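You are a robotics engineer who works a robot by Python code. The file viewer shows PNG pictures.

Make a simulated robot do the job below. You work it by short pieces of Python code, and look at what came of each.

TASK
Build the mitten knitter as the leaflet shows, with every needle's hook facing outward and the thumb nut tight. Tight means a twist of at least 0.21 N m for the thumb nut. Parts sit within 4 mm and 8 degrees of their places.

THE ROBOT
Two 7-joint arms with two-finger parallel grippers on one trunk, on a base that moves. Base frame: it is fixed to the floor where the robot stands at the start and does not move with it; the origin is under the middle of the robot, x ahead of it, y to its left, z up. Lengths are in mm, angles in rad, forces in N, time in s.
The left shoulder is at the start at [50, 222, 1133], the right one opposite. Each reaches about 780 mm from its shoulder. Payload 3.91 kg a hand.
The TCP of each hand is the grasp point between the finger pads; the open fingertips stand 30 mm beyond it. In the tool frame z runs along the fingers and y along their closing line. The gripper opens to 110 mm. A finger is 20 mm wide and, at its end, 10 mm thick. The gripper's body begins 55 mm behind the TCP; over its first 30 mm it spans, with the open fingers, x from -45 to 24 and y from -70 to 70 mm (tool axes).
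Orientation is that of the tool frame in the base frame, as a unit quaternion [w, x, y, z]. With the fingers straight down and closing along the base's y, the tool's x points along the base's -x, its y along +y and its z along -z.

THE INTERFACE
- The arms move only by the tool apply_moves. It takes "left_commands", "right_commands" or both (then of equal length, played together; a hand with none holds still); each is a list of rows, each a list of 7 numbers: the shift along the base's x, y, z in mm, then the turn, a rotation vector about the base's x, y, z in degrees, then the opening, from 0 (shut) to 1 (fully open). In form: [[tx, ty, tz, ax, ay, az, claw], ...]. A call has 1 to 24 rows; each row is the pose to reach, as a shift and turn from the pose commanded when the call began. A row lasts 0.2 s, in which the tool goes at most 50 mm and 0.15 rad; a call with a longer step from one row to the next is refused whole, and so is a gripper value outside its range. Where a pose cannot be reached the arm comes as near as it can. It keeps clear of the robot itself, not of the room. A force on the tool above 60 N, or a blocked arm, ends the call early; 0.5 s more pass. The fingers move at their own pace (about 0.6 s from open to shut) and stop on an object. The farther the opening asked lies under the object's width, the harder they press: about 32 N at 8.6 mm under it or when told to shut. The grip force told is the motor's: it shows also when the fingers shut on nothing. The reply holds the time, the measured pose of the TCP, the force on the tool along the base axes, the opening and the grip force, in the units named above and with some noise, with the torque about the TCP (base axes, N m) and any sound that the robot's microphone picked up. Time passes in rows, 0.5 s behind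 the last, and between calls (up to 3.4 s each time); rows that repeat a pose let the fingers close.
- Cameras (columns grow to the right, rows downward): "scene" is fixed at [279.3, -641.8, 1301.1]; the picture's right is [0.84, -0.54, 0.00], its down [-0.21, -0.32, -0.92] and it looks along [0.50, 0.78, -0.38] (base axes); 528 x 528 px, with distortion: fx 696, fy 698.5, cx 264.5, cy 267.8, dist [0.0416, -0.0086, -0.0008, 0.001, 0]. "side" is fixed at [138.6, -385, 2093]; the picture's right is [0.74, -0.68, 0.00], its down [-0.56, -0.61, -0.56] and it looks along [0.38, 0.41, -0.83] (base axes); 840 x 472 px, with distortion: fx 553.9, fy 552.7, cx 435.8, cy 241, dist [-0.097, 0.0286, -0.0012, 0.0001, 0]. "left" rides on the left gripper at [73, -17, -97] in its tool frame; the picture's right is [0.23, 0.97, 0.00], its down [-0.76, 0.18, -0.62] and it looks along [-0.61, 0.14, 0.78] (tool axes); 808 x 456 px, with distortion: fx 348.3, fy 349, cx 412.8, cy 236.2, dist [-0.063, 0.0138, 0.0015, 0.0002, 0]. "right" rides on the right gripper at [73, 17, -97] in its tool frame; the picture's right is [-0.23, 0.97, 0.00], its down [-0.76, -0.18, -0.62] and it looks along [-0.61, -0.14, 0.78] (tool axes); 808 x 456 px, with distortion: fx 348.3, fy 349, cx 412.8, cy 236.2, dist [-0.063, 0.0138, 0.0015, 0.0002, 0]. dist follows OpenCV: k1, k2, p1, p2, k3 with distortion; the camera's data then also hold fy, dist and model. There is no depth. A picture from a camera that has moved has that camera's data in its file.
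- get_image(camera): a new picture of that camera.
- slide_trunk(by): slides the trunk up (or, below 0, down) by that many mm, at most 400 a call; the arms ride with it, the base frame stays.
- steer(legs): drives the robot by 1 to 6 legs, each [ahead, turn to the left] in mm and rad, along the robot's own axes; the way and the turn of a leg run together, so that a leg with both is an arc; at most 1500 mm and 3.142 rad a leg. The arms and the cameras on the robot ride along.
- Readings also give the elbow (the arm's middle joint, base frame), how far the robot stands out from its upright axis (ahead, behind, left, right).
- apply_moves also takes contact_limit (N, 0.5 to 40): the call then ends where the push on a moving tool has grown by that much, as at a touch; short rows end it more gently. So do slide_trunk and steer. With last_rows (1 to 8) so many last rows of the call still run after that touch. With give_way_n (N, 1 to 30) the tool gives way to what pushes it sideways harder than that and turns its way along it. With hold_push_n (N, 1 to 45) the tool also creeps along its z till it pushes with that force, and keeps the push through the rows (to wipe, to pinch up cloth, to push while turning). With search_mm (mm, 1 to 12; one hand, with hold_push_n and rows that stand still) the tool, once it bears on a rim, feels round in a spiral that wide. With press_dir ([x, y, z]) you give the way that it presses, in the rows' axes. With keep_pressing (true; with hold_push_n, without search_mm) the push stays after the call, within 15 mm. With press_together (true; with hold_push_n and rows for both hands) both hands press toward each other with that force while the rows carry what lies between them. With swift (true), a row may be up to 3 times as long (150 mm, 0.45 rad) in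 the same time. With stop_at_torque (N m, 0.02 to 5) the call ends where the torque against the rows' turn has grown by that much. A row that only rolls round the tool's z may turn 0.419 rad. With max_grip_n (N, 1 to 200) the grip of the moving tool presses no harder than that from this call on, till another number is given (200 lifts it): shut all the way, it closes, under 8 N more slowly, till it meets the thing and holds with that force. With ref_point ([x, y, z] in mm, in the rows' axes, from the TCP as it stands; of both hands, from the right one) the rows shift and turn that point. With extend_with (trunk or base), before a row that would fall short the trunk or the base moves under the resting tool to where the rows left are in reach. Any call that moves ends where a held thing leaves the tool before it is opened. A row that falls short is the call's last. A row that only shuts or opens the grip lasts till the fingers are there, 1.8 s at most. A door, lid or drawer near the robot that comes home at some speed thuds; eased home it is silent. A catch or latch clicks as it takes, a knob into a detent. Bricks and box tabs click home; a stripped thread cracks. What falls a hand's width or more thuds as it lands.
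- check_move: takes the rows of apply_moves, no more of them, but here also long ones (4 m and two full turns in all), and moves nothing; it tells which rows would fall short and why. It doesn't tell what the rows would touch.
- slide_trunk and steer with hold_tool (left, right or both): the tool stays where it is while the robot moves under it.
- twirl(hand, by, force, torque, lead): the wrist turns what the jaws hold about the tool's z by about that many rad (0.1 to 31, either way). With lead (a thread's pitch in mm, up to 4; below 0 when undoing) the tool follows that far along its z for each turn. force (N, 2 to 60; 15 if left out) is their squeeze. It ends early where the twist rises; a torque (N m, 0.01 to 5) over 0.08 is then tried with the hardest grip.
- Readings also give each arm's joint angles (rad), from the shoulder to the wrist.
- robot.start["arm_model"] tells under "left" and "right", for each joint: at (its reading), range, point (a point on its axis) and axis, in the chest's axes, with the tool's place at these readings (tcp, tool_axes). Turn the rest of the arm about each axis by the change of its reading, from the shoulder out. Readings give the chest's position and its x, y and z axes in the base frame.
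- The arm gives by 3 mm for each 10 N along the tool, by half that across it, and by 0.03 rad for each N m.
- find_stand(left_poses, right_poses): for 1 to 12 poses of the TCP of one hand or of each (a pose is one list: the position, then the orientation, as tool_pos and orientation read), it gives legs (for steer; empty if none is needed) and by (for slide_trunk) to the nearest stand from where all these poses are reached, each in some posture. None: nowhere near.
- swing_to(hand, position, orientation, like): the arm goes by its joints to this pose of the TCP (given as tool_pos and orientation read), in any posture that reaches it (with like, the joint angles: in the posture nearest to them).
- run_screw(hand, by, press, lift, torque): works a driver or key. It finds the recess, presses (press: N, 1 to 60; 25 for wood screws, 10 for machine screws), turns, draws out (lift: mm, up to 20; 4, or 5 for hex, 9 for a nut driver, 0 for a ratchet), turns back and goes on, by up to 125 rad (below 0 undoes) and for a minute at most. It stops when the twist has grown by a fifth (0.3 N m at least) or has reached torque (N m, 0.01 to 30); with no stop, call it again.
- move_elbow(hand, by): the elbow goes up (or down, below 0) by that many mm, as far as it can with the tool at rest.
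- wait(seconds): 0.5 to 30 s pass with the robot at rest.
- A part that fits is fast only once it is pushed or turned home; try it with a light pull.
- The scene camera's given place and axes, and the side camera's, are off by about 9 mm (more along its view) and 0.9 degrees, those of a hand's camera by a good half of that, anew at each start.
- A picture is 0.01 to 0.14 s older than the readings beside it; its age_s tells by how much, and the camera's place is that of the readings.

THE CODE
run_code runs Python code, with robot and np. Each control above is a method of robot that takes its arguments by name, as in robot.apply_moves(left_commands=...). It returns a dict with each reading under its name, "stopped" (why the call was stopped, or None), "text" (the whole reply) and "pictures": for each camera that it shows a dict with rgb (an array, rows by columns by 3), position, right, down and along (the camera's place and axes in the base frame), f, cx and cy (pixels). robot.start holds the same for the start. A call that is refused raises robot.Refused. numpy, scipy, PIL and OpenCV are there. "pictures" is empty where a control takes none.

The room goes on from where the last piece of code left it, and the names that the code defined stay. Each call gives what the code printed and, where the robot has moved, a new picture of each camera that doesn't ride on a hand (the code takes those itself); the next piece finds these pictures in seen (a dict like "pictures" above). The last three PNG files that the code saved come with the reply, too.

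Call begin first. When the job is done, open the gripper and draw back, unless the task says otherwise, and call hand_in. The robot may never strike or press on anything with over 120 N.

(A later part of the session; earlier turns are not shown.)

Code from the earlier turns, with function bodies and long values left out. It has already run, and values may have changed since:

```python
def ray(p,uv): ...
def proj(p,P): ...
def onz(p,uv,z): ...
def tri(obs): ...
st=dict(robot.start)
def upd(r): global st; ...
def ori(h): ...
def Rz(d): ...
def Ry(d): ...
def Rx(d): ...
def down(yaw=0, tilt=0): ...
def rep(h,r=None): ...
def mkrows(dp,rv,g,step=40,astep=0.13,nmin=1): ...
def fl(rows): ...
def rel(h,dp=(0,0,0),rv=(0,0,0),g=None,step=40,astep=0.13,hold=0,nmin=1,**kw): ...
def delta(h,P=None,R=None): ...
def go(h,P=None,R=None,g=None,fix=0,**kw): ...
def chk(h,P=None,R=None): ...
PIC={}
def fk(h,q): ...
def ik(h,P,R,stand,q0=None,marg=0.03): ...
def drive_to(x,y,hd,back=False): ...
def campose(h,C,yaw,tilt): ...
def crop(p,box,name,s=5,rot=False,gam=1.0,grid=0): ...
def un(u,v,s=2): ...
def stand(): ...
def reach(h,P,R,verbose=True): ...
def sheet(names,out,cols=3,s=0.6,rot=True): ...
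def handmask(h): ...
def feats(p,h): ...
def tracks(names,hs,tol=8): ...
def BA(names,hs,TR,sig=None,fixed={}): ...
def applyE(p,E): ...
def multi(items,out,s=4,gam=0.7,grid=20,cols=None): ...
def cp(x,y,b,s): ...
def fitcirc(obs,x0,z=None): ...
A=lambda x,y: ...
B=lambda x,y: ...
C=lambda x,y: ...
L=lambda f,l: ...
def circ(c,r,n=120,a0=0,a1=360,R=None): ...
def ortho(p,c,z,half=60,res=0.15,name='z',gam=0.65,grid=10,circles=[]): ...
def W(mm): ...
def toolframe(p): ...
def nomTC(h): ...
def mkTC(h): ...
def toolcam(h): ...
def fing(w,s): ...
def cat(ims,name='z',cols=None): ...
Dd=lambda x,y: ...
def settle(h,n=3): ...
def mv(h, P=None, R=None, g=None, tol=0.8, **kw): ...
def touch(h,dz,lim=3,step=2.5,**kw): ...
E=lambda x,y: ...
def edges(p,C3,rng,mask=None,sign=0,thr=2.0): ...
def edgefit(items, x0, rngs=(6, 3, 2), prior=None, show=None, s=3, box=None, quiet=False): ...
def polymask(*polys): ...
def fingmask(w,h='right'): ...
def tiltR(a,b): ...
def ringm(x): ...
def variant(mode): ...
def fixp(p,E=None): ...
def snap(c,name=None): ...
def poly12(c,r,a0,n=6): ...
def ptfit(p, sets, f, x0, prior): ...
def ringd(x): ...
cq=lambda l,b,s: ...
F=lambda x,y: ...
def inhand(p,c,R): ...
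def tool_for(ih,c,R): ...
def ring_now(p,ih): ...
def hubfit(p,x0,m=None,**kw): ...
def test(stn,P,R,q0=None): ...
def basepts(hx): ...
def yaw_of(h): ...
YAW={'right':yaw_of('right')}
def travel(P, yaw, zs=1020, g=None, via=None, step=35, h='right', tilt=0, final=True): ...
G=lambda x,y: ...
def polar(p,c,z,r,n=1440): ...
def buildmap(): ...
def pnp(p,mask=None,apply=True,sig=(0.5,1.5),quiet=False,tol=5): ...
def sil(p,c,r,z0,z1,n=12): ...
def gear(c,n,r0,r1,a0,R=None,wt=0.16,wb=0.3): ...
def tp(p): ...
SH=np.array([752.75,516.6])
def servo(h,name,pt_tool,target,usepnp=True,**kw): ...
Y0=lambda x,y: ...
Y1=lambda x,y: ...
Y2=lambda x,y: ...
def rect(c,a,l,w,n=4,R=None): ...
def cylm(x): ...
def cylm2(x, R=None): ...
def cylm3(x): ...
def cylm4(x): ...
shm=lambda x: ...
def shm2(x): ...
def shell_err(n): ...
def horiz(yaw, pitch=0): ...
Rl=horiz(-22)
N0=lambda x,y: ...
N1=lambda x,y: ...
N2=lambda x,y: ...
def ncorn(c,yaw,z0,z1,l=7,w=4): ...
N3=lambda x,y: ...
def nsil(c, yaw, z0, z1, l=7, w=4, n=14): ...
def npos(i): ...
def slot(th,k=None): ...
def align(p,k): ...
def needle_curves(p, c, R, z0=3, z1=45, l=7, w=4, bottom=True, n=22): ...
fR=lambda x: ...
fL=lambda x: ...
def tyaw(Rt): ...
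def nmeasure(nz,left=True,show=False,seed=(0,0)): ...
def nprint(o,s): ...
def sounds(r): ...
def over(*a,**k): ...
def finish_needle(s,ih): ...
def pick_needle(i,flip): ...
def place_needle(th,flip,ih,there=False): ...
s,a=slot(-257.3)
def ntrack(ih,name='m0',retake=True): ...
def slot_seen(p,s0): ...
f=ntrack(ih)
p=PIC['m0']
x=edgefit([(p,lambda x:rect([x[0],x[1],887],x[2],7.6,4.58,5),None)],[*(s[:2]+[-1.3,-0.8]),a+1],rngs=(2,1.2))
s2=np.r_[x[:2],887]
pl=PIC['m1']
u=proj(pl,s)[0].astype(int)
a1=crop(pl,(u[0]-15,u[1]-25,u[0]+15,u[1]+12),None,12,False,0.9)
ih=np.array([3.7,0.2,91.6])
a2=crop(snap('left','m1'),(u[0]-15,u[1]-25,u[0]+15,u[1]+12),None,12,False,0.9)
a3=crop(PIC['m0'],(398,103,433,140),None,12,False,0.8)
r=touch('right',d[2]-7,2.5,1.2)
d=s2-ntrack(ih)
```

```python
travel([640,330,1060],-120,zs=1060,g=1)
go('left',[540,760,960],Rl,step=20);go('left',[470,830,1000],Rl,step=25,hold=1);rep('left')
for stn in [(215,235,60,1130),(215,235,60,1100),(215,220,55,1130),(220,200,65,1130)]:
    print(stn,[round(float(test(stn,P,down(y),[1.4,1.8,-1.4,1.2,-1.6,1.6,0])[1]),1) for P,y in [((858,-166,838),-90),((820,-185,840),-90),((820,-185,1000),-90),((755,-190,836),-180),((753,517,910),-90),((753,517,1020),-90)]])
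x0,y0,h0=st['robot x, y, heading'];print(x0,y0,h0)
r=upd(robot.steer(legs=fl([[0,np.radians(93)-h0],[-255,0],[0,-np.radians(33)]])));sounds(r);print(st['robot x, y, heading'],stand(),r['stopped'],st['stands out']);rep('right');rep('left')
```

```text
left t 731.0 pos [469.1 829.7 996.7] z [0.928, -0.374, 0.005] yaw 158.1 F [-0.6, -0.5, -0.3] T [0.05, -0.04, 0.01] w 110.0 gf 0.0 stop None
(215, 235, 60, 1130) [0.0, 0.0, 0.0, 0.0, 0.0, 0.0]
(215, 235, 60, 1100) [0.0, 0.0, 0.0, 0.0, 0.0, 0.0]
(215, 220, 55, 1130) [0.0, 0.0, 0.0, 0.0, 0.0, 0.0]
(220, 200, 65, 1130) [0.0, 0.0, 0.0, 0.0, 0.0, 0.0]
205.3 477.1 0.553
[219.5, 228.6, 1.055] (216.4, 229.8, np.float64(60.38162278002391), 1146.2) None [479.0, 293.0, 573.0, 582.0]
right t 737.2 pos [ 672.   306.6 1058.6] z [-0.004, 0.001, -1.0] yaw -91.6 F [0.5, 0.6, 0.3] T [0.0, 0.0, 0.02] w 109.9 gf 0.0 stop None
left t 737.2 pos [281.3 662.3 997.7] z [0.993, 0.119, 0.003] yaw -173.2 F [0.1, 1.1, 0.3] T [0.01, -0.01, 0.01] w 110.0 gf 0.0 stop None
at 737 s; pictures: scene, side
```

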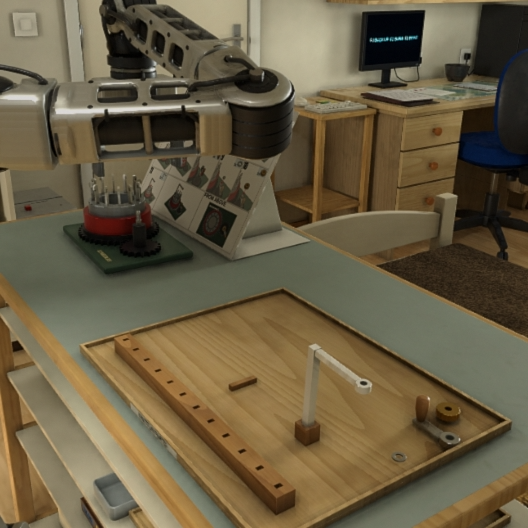

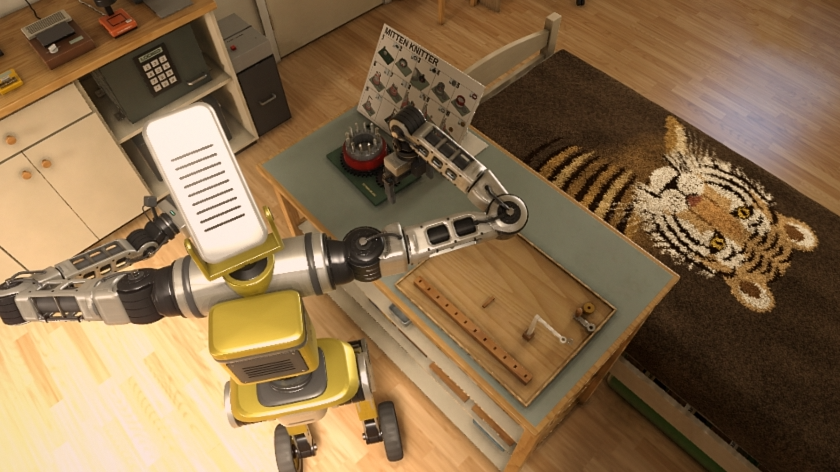

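```python
YAW['right']=yaw_of('right')
Rl=horiz(-12);PL=np.array([610,555,895.]);print(chk('left',[500,590,960],Rl),chk('left',PL,Rl))
go('left',[500,590,960],Rl,step=30);go('left',PL,Rl,step=10,hold=3,contact_limit=5);rep('left')
p=snap('left','o1');pnp(p,handmask('left'),sig=(1,2));crop(p,(200,0,620,260),'z3',2.5,False,0.8,20)
travel([830,-150,940],-90,zs=1020,via=[(800,50)]);snap('right','w0');print(st['right_joint angles'])
travel([825,-175,940],-180,zs=945);snap('right','w1')
crop(PIC['w0'],(250,20,600,260),'z',4,False,0.8,20);crop(PIC['w1'],(280,20,630,260),'z2',4,False,0.8,20)
```

```text
every row is in reach every row is in reach
left t 745.2 pos [609.1 555.1 895.5] z [0.978, -0.207, -0.005] yaw 168.1 F [0.8, 0.3, -0.4] T [-0.01, 0.0, 0.03] w 110.0 gf 0.0 stop None
pnp n 134 / 142 med 0.2 shift [ 1.31  0.32 -0.04] mrad [ 1.89 -0.08  0.05]
[1.614, 2.316, -1.614, 1.203, -1.593, 1.541, -1.63]
at 755 s; pictures: scene, side, z3.png, z.png, z2.png
```

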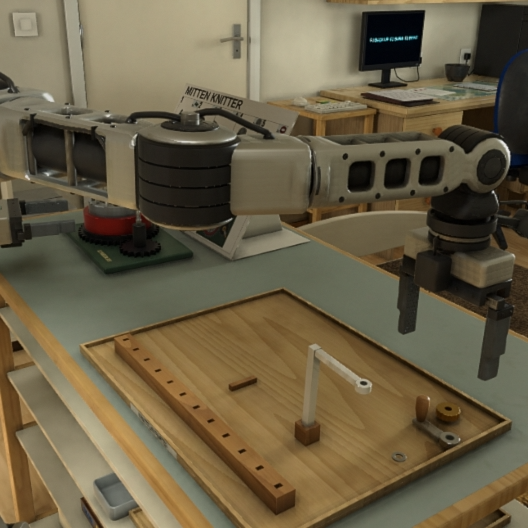

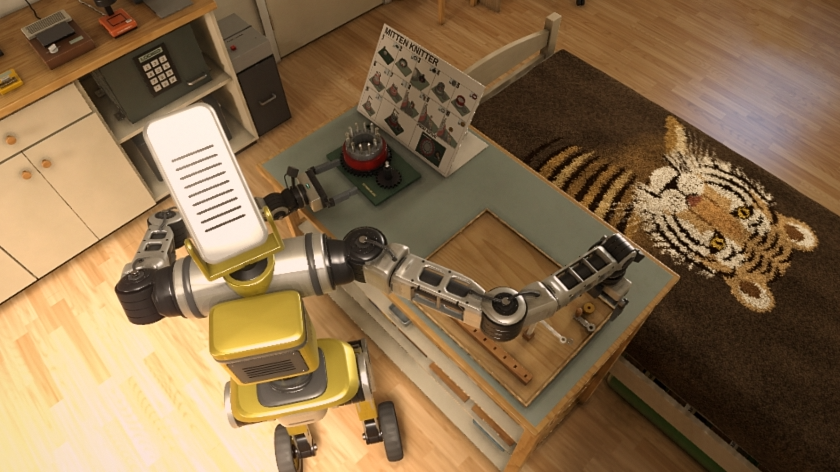

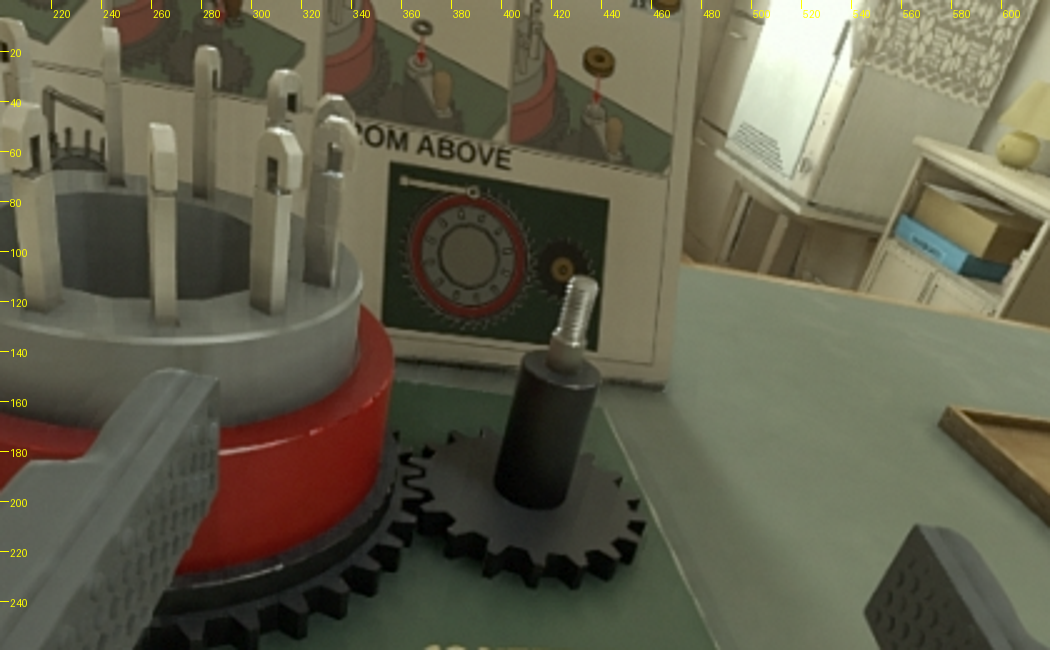

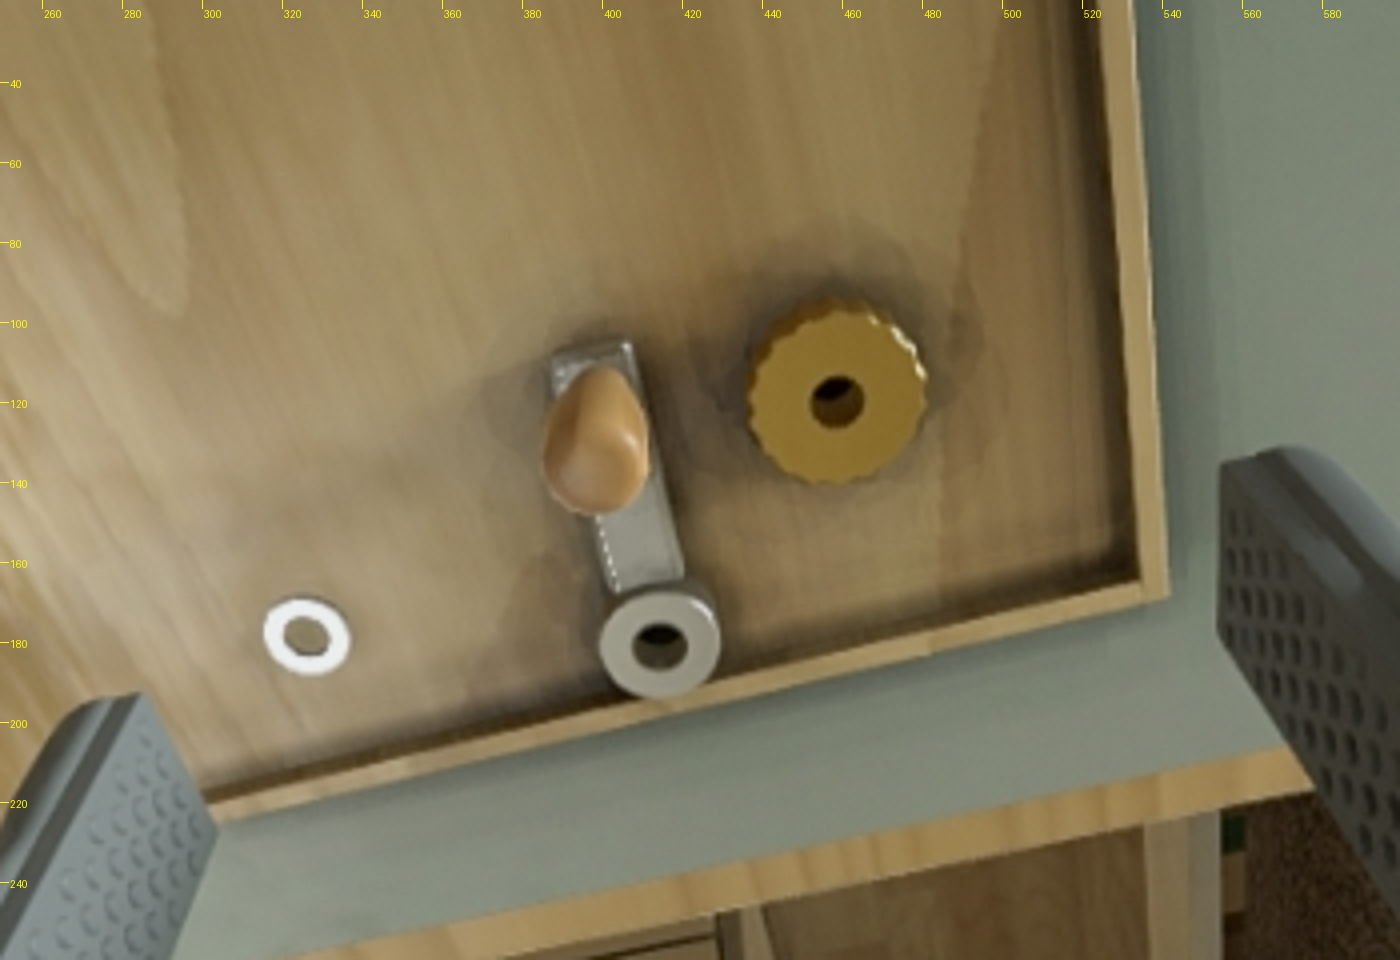

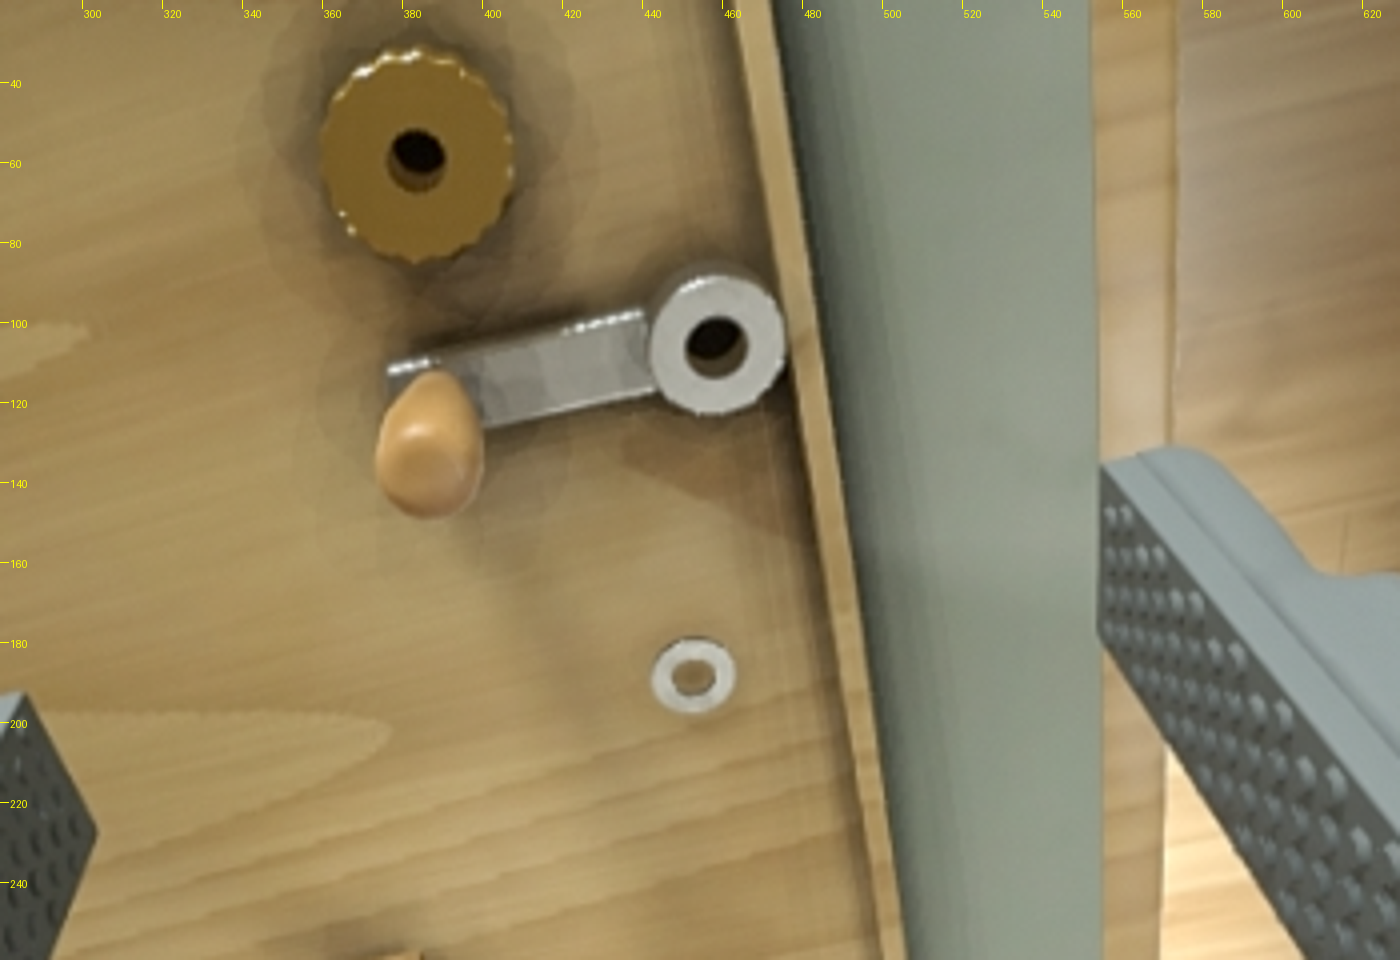

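```python
W0=lambda x,y:(PIC['w0'],cp(x,y,(250,20),4));W1=lambda x,y:(PIC['w1'],cp(x,y,(280,20),4))
cb=tri([W0(660,645),W1(716,346)]);nu=tri([W0(837,402),W1(416,160)]);wa=tri([W0(306,637),W1(693,677)]);print(cb,nu,wa)
two=lambda x:[circ(x[:3],x[3],60),circ(x[:3],x[4],36)]
VS=[(PIC[n],two,None) for n in('w0','w1')]
CB=edgefit(VS,[*cb[0],11,5.2],rngs=(2.5,1.5));NU=edgefit(VS,[*nu[0],15,4.2],rngs=(2.5,1.5));WA=edgefit(VS,[*wa[0],8,4.2],rngs=(2,1.5))
print('arm end',tri([W0(629,346),W1(389,372)]),'knob top',tri([W0(596,470),W1(428,472)]),'knob foot',tri([W0(600,385),W1(436,392)]))
print('arm edges',[onz(*W1(*a),811) for a in[(389,372),(640,318),(485,427),(650,394)]])
print('tray wall',tri([W0(1169,595),(PIC['t2'],cp(775,972,(150,0),3.5))]),[onz(*W1(*a),816) for a in[(775,300),(850,750)]])
p=PIC['o1'];print('side view: shaft top, shoulder, boss top',[ (lambda o,d:o+d*((np.r_[SH,0]-o)[:2]@d[:2])/(d[:2]@d[:2]))(*ray(p,cp(x,y,(200,0),2.5))) for x,y in[(584,283),(569,340),(562,369)]])
```

```text
(array([ 820.88, -201.79,  817.35]), [0.16, 0.16]) (array([ 858.55, -163.63,  821.04]), [0.21, 0.21]) (array([ 756.81, -188.68,  809.47]), [0.28, 0.28])
fit [ 820.88 -201.82  818.08   10.77    4.8 ] n 192 med px 0.19
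fit [ 858.59 -163.61  821.35   13.86    4.14] n 181 med px 0.32
fit [ 756.85 -188.75  809.78    7.85    4.18] n 192 med px 0.16
arm end (array([ 827.83, -149.77,  813.96]), [0.09, 0.09]) knob top (array([ 821.56, -156.39,  844.31]), [0.23, 0.23]) knob foot (array([ 821.55, -155.86,  810.5 ]), [0.1, 0.1])
arm edges [array([ 826.82, -149.3 ,  811.  ]), array([ 826.01, -190.9 ,  811.  ]), array([ 814.14, -162.3 ,  811.  ]), array([ 813.39, -190.25,  811.  ])]
tray wall (array([ 913.28, -217.57,  809.32]), [0.32, 0.32]) [array([ 825.63, -211.89,  816.  ]), array([ 738.17, -215.53,  816.  ])]
side view: shaft top, shoulder, boss top [array([752.71, 516.49, 893.51]), array([752.69, 516.44, 876.8 ]), array([752.62, 516.25, 867.84])]
at 755 s; pictures: none, as the robot has not moved
```

```python
travel([820.5,-198.5,872],-91,zs=930,g=W(32));rep('right')
p=snap('right','w2');m32=fingmask(32)
c2=edgefit([(p,lambda x:[circ([x[0],x[1],816.3],x[2],60)],m32)],[820.5,-202.5,11],rngs=(4,2.5,1.5));t=toolframe(p)[0];print(t)
a1=over(p,[circ([c2[0],c2[1],816.3],c2[2],60)],(330,60,520,230),4,None)
rel('right',(c2[0]-t[0],c2[1]+3-t[1],-15),step=5,hold=1)
r=touch('right',-24,3,1.5);rep('right');print(r['stopped'])
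p=snap('right','w3');print(toolframe(p)[0]);cat([a1,crop(p,(330,60,520,230),None,4,False,0.8,20)])
```

```text
right t 759.4 pos [ 819.8 -197.7  871.2] z [-0.003, 0.003, -1.0] yaw -91.1 F [-0.2, 0.2, 0.2] T [0.04, -0.02, -0.04] w 32.4 gf 0.1 stop None
fit [ 820.56 -202.87   10.86] n 60 med px 0.21
[ 819.95 -196.86  870.95]
right t 764.4 pos [ 820.8 -200.3  835.1] z [-0.001, 0.004, -1.0] yaw -91.1 F [0.4, -0.7, 0.1] T [-0.03, 0.0, 0.0] w 32.4 gf 0.0 stop stopped in row 16 (right hand): the force on the tool changed by as much as was asked; the commanded pose now lies on the row's line, as far along as the tool got
stopped in row 16 (right hand): the force on the tool changed by as much as was asked; the commanded pose now lies on the row's line, as far along as the tool got
[ 820.77 -200.15  835.06]
at 764 s; pictures: scene, side, z.png
```

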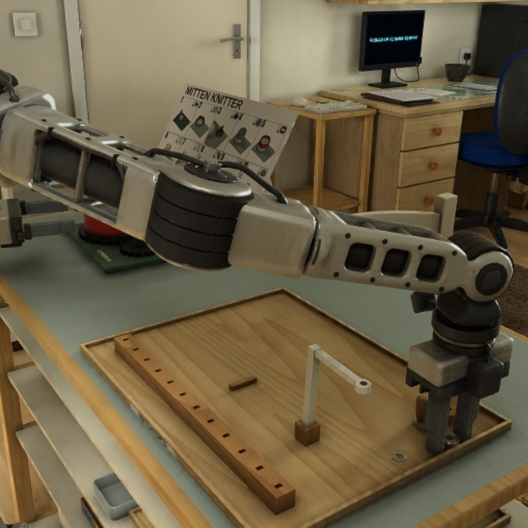

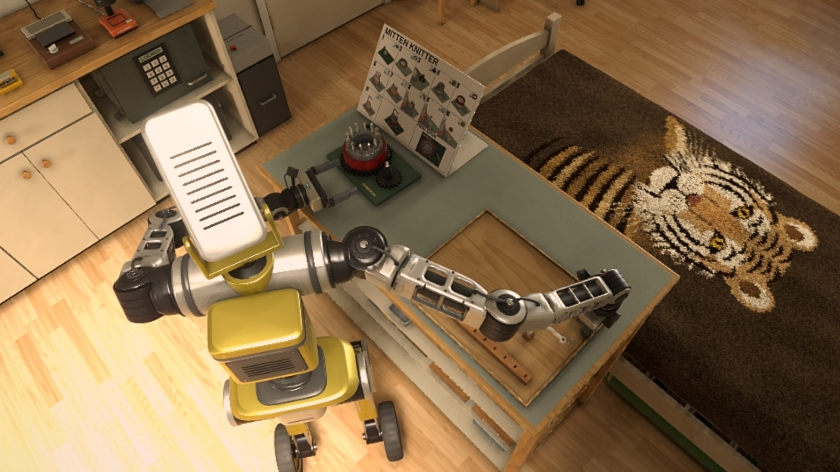

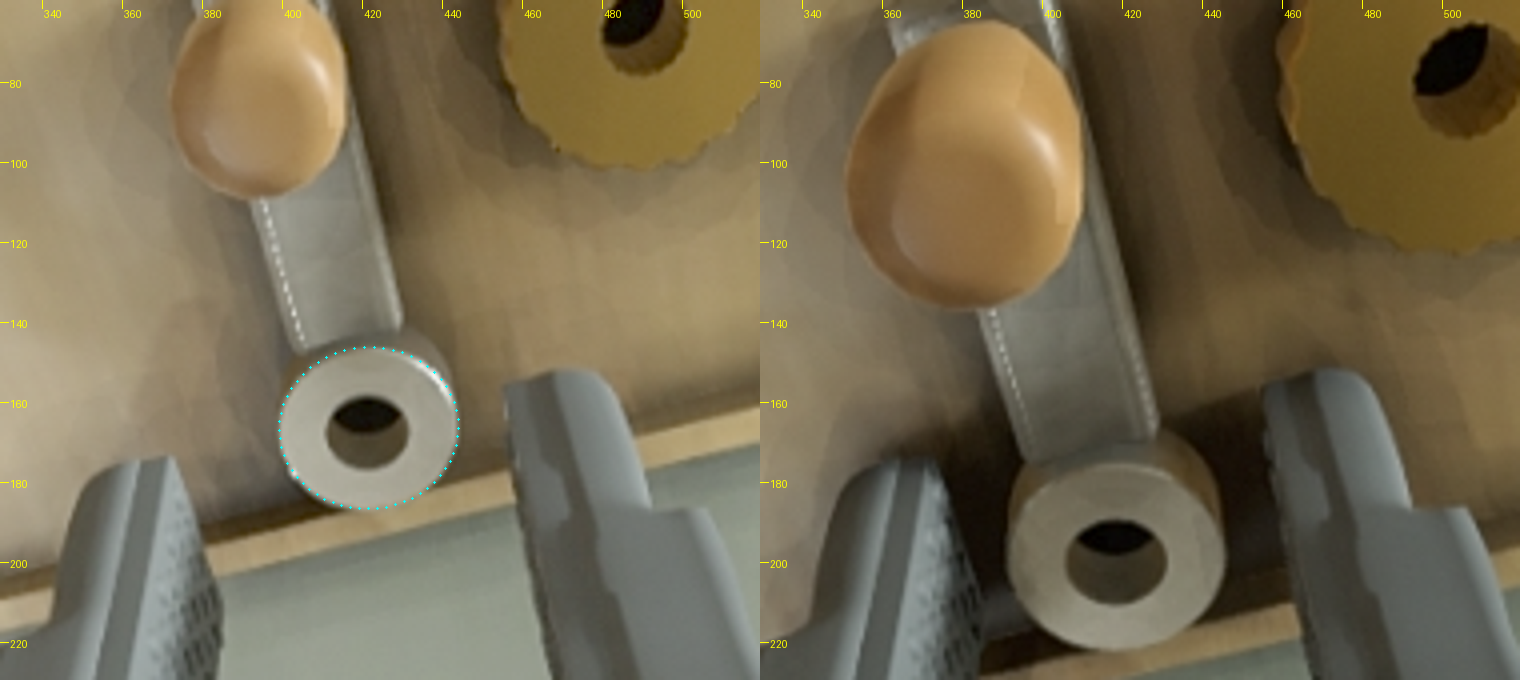

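```python
c3=edgefit([(PIC[n],two,m32) for n in('w2','w3')]+VS,[820.6,-202.7,816.3,10.85,5],rngs=(3,2,1.5))
rel('right',(0,0,1.5),hold=1);rel('right',g=0,hold=2);rep('right');p=snap('right','w4');t=toolframe(p)[0];print(t)
r=rel('right',(0,2,25),step=4,contact_limit=5,hold=1);rep('right')
p=snap('right','w5');m21=fingmask(21);q=tp(p)
cin=edgefit([(q,lambda x:[circ(x[:3],c3[3],60),circ(x[:3],c3[4],36)],m21)],[-2.5,0,t[2]-c3[2]],rngs=(5,3,1.5))
over(q,[circ(cin,c3[3],60),circ(cin,c3[4],36)],(330,60,520,240),4)
```

```text
fit [ 820.79 -201.91  818.01   10.74    4.79] n 328 med px 0.26
right t 766.0 pos [ 820.7 -199.8  838.3] z [-0.003, 0.003, -1.0] yaw -91.1 F [0.3, -0.1, 0.2] T [0.03, -0.02, 0.0] w 21.2 gf 32.4 stop None
[ 820.68 -199.44  837.97]
right t 768.0 pos [ 820.1 -197.9  862.1] z [-0.003, 0.003, -1.0] yaw -91.1 F [-0.2, -0.2, 0.2] T [-0.02, 0.01, 0.0] w 21.2 gf 32.3 stop None
fit [ 0.4   0.56 16.07] n 66 med px 0.16
box (330, 60, 520, 240) s 4
at 768 s; pictures: scene, side, z.png
```

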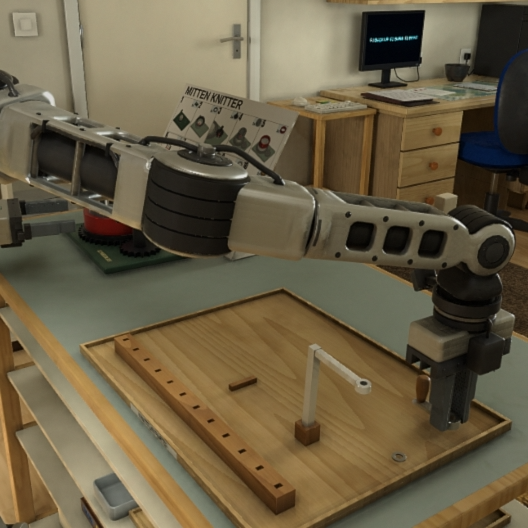

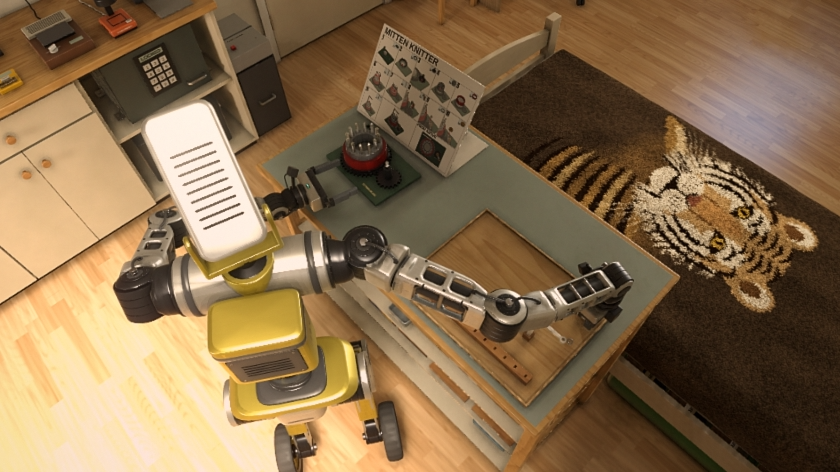

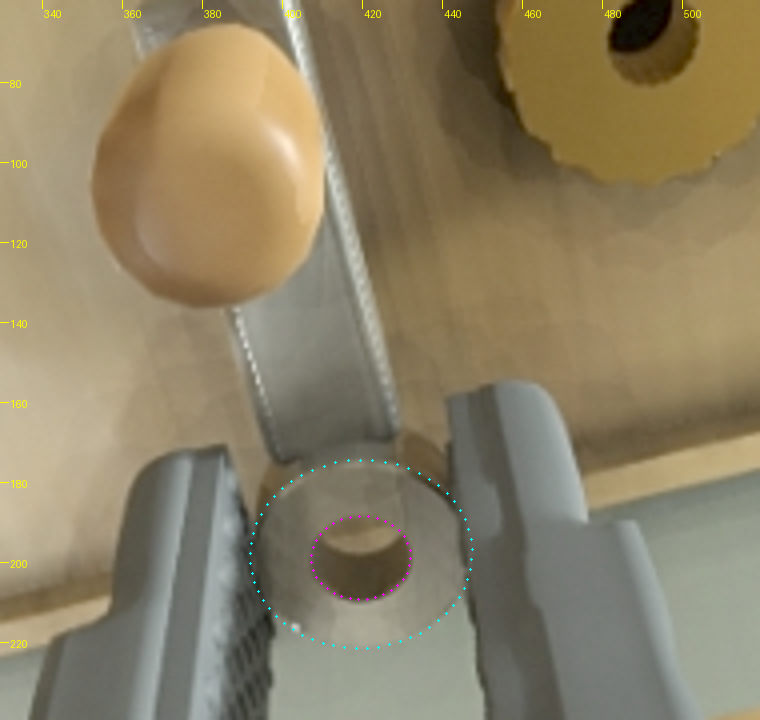

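```python
rel('right',(0,0,60),step=15)
travel([753,516.6,940],-8,zs=1010,via=[(830,0),(780,330)],step=30);rep('right');print(st['right_joint angles'])
pr=snap('right','x0');pnp(pr);pl=snap('left','x1');pnp(pl,handmask('left'),sig=(1,2));print(toolframe(pr)[0])
cat([crop(pr,(370,120,470,240),None,6,False,0.8,10),crop(pl,(370,20,490,160),None,6,False,0.8,10)])
```

```text
right t 777.8 pos [751.7 517.4 938.1] z [-0.0, -0.006, -1.0] yaw -8.1 F [0.0, -0.4, -0.2] T [0.01, -0.04, -0.02] w 21.2 gf 32.1 stop None
[1.388, 0.878, -1.368, 1.372, -1.698, 1.611, -1.464]
pnp n 31 / 38 med 0.29 shift [-0.08  0.26  0.24] mrad [ 0.42 -0.4   0.87]
pnp n 123 / 131 med 0.2 shift [ 1.31  0.28 -0.03] mrad [ 1.94 -0.    0.13]
[752.91 517.82 938.06]
at 778 s; pictures: scene, side, z.png
```

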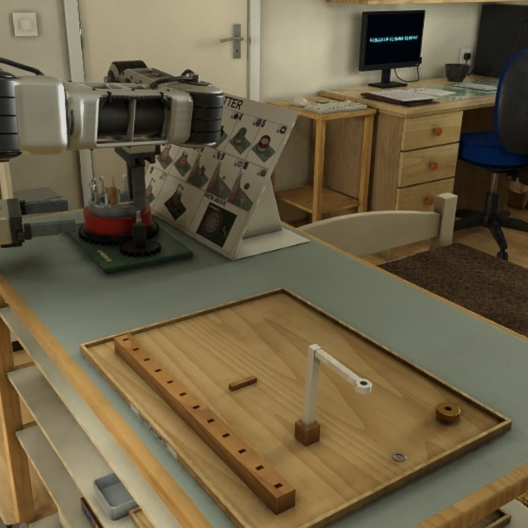

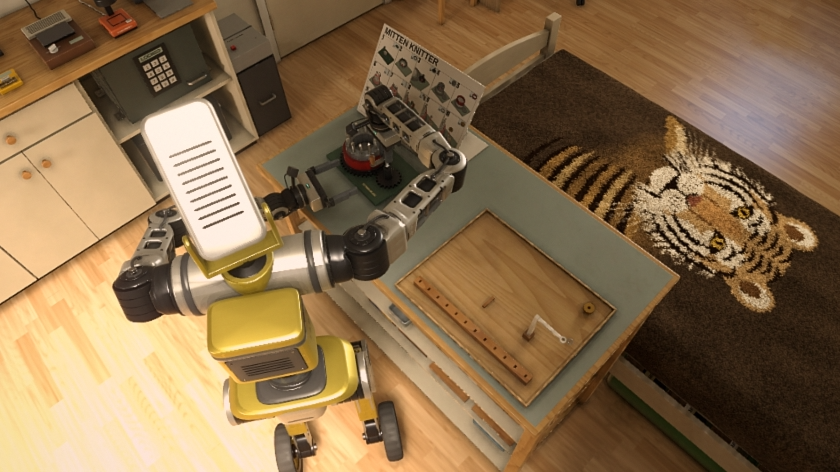

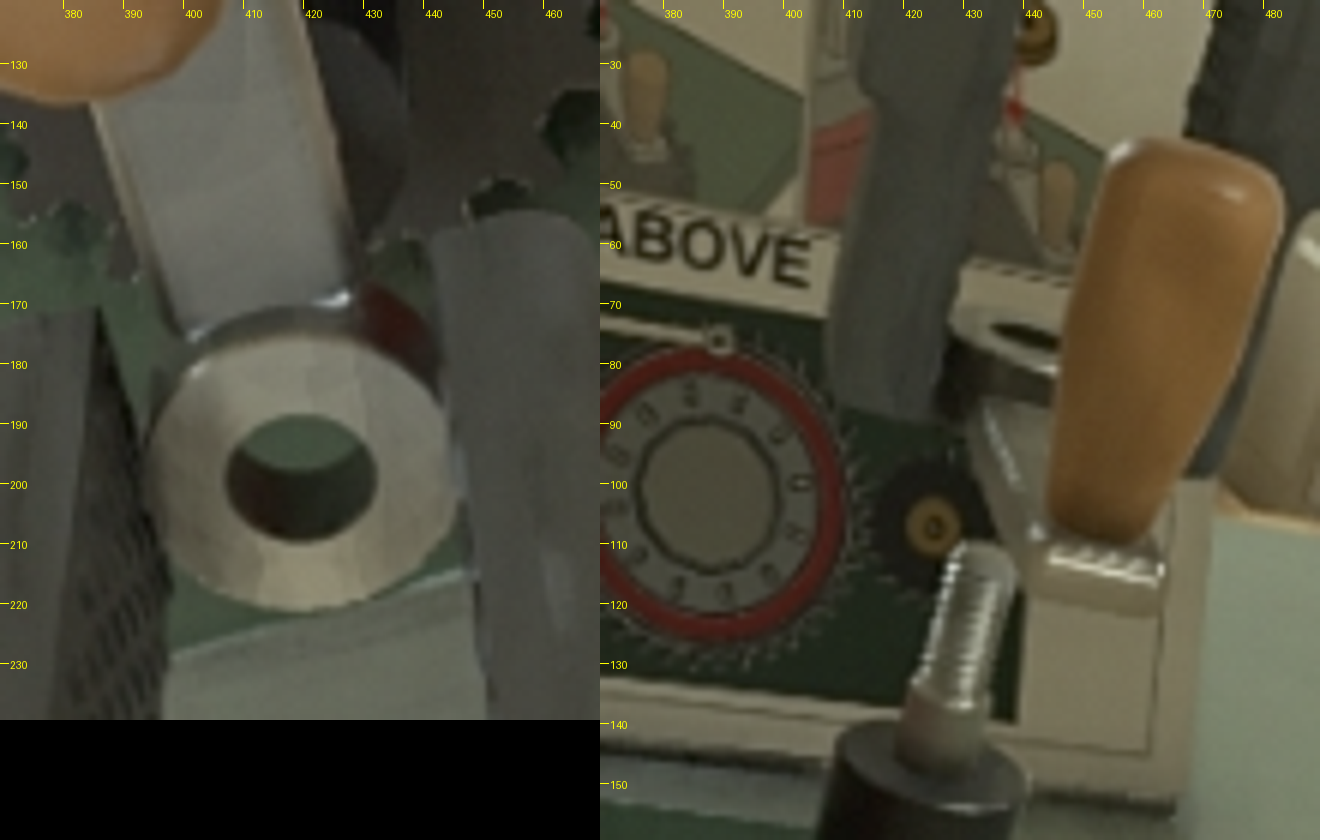

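```python
X,rs=tri([(pr,(419.6,199.2)),(pl,(442,75.5))]);print(X,rs)
x=edgefit([(pr,lambda x:[circ(x[:3],x[3],60),circ(x[:3],x[4],36)],m21),(pl,lambda x:[circ(x[:3],x[3],30,20,175),circ(x[:3],x[4],20,10,170)],None)],[*X,10.75,4.9],rngs=(2,1.5))
t,Rt=toolframe(pr);ck=Rt.inv().apply(x[:3]-t);print(ck)
a1=over(pl,[circ(x[:3],x[3],60),circ(x[:3],x[4],30)],(415,60,465,100),10,None)
# direction of the arm in the hand
kn=onz(pr,(409.5,150),x[2]-4.5);print('arm direction now',np.degrees(np.arctan2(*(kn-x[:3])[1::-1])),'yaw',tyaw(Rt))
ckb=ck+[0,0,9.3]
R=down(47.5);print(chk('right',np.r_[SH,910]-R.apply(ckb),R))
go('right',np.r_[SH,910]-R.apply(ckb),R,step=10,astep=0.08,hold=3);YAW['right']=47.5;rep('right');print(st['right_joint angles'])
d,Rt=servo('right','x2',ckb,np.r_[SH,897]);rel('right',d,step=3,hold=2,contact_limit=3)
d,Rt=servo('right','x2',ckb,np.r_[SH,897])
cat([a1,over(PIC['x2'],[circ([*SH,893.7],3.2,24)],(370,120,470,240),5,None),crop(snap('left','x1'),(390,60,490,160),None,5,False,0.8,10)])
```

```text
[755.17 517.03 917.57] [0.29, 0.29]
fit [755.6  517.17 917.18  10.85   5.04] n 118 med px 0.17
[-2.72 -0.12 20.89]
arm direction now 170.13982837879126 yaw -8.327877813000203
every row is in reach
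right t 781.1 pos [751.6 513.4 941.8] z [-0.001, -0.003, -1.0] yaw 47.5 F [0.1, -0.1, -0.2] T [-0.01, -0.02, -0.01] w 21.2 gf 32.0 stop None
[1.396, 0.899, -1.379, 1.401, -1.686, 1.606, -2.428]
pnp n 26 / 31 med 0.23 shift [ 0.23 -0.43 -0.33] mrad [-0.03  0.2  -1.17]
point at [754.09 514.97 910.86] error [ -1.34   1.63 -13.86] axis [-0.0002, -0.0023, -1.0]
pnp n 18 / 20 med 0.29 shift [ 0.01  0.02 -0.19] mrad [-0.01  0.31  0.21]
point at [753.32 517.56 897.07] error [-0.57 -0.96 -0.07] axis [0.0001, -0.0019, -1.0]
at 783 s; pictures: scene, side, z.png
```

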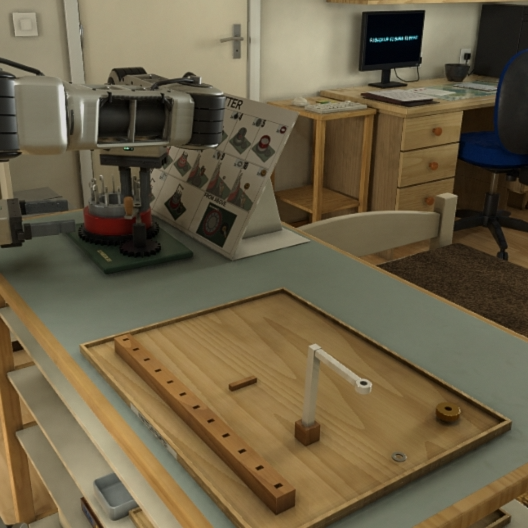

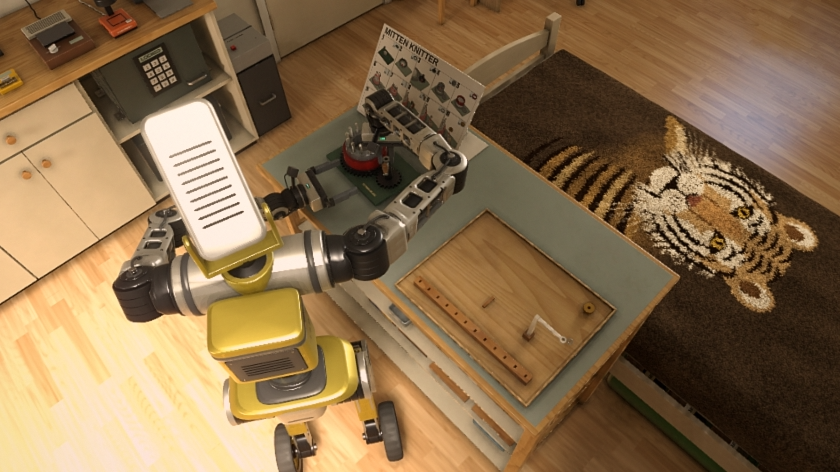

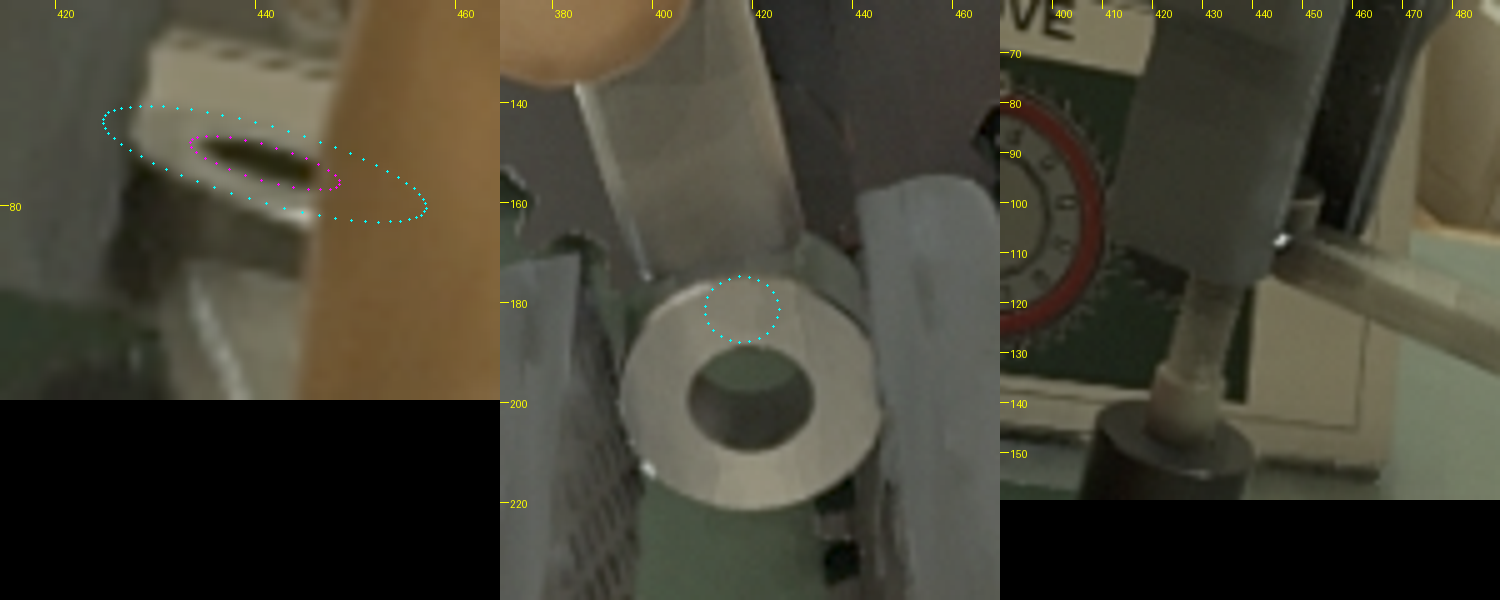

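```python
rel('right',(-0.45,-0.75,0),hold=1);d,Rt=servo('right','x2',ckb,np.r_[SH,897])
r=touch('right',-14,3,1.5);rep('right');d,Rt=servo('right','x3',ckb,np.r_[SH,869])
if not r['stopped']:
    r=touch('right',-18,4,1.5);rep('right');d,Rt=servo('right','x3',ckb,np.r_[SH,869])
cat([crop(PIC['x3'],(370,130,470,250),None,5,False,0.8,10),crop(snap('left','x1'),(390,80,490,180),None,6,False,0.8,10)])
```

```text
pnp n 15 / 17 med 0.34 shift [ 0.09 -0.18 -0.24] mrad [-0.19  0.28 -0.34]
point at [752.52 516.95 897.11] error [ 0.23 -0.35 -0.11] axis [0.0007, -0.0006, -1.0]
right t 785.8 pos [751.9 512.6 912.3] z [0.0, 0.0, -1.0] yaw 47.4 F [-0.3, 0.2, -0.9] T [-0.02, -0.03, -0.01] w 21.2 gf 31.8 stop None
pnp n 14 / 15 med 0.32 shift [-0.07  0.11 -0.15] mrad [-0.32  0.28  0.73]
point at [753.66 515.53 882.01] error [ -0.91   1.07 -13.01] axis [0.001, -0.0009, -1.0]
right t 787.6 pos [750.9 514.6 908.1] z [0.0, 0.0, -1.0] yaw 47.4 F [-0.6, 0.6, -0.2] T [0.05, 0.0, 0.04] w 21.2 gf 32.0 stop stopped in row 7 (right hand): the force on the tool changed by as much as was asked; the commanded pose now lies on the row's line, as far along as the tool got
pnp n 15 / 19 med 0.29 shift [ 0.05 -0.11 -0.23] mrad [-0.39  0.32  0.01]
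point at [753.05 516.59 877.04] error [-0.3   0.01 -8.04] axis [-0.001, -0.0014, -1.0]
at 788 s; pictures: scene, side, z.png
```

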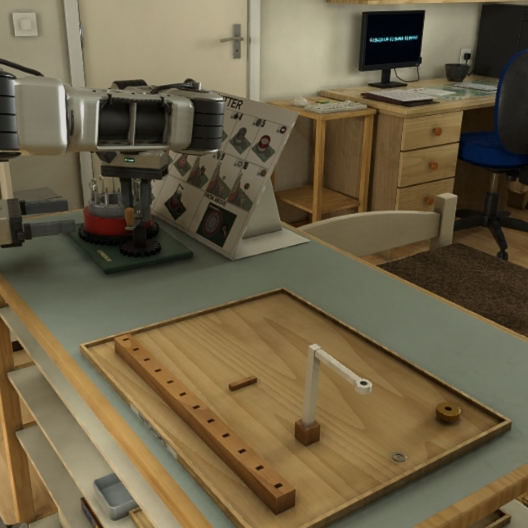

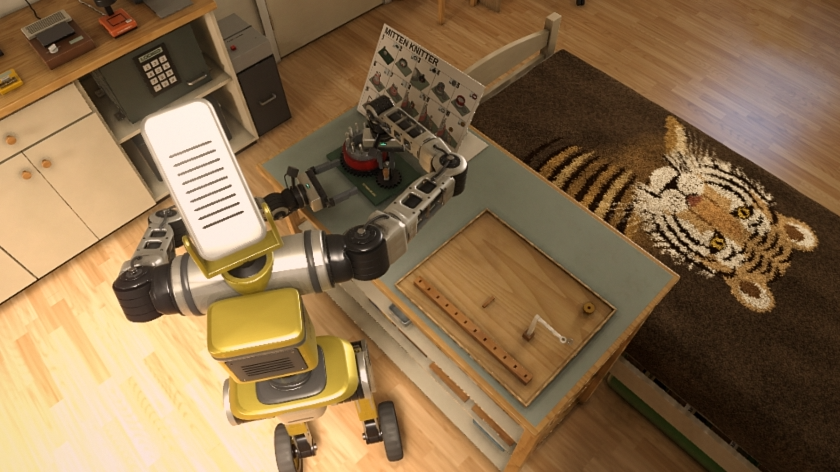

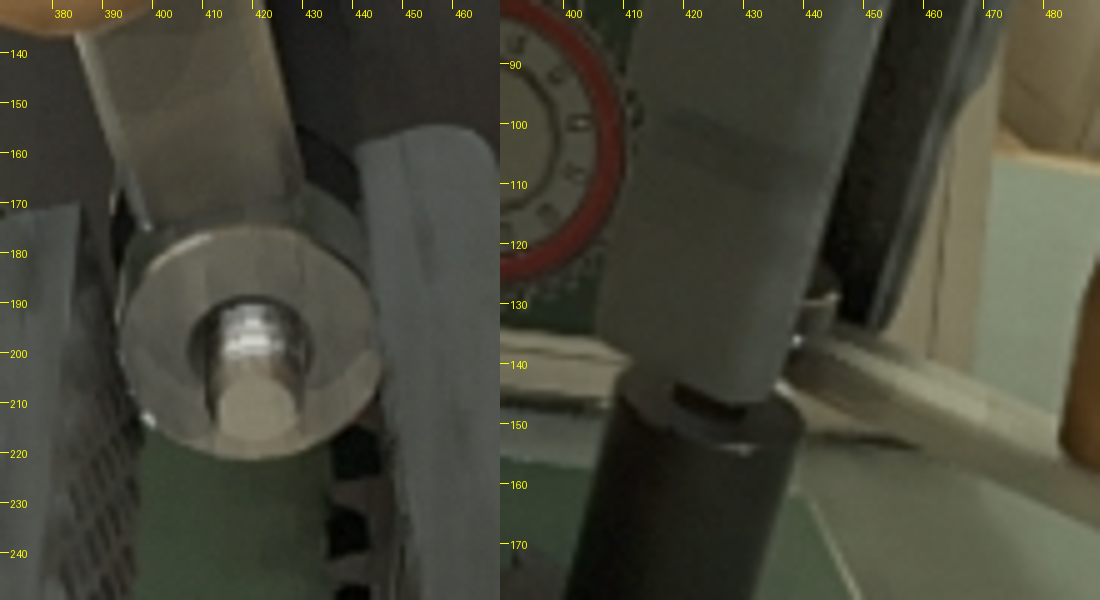

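```python
r=upd(robot.apply_moves(right_commands=[[0,0,0,0,0,0,0.0]]*4,hold_push_n=6,search_mm=1.5));print(r['text'][-500:]);rep('right')
d,Rt=servo('right','x3',ckb,np.r_[SH,869])
cat([crop(PIC['x3'],(370,130,470,250),None,5,False,0.8,10),crop(snap('left','x1'),(390,80,490,180),None,6,False,0.8,10)])
```

```text
r_force: 32.1
right_joint angles: [1.311, 0.881, -1.384, 1.375, -1.73, 1.522, -2.45]
right_elbow: [721.0, 226.6, 1104.3]
right joints allow a turn about the tool's z of: [5.411, -0.524]
the right tool went since the first touch: [-0.2, 0.0, -0.1]
trunk travel left (down, up): [-396.0, 86.0]
robot x, y, heading: [219.6, 228.6, 1.053]
stands out: [560.0, 293.0, 308.0, 503.0]
chest position: [215.5, 228.8, 1153.7]
chest axes: [[0.4948, 0.869, 0.0002], [-0.869, 0.4948, -0.0003], [-0.0004, 0.0, 1.0]]
right t 805.6 pos [750.4 514.6 899.8] z [0.001, 0.003, -1.0] yaw 48.3 F [0.8, 1.7, 4.7] T [-0.01, -0.05, -0.05] w 21.2 gf 32.1 stop None
pnp n 11 / 13 med 0.37 shift [ 0.24 -0.7   0.05] mrad [-1.39 -0.52 -1.05]
point at [753.07 515.98 868.75] error [-0.32  0.62  0.25] axis [0.0015, 0.0027, -1.0]
at 806 s; pictures: scene, side, z.png
```

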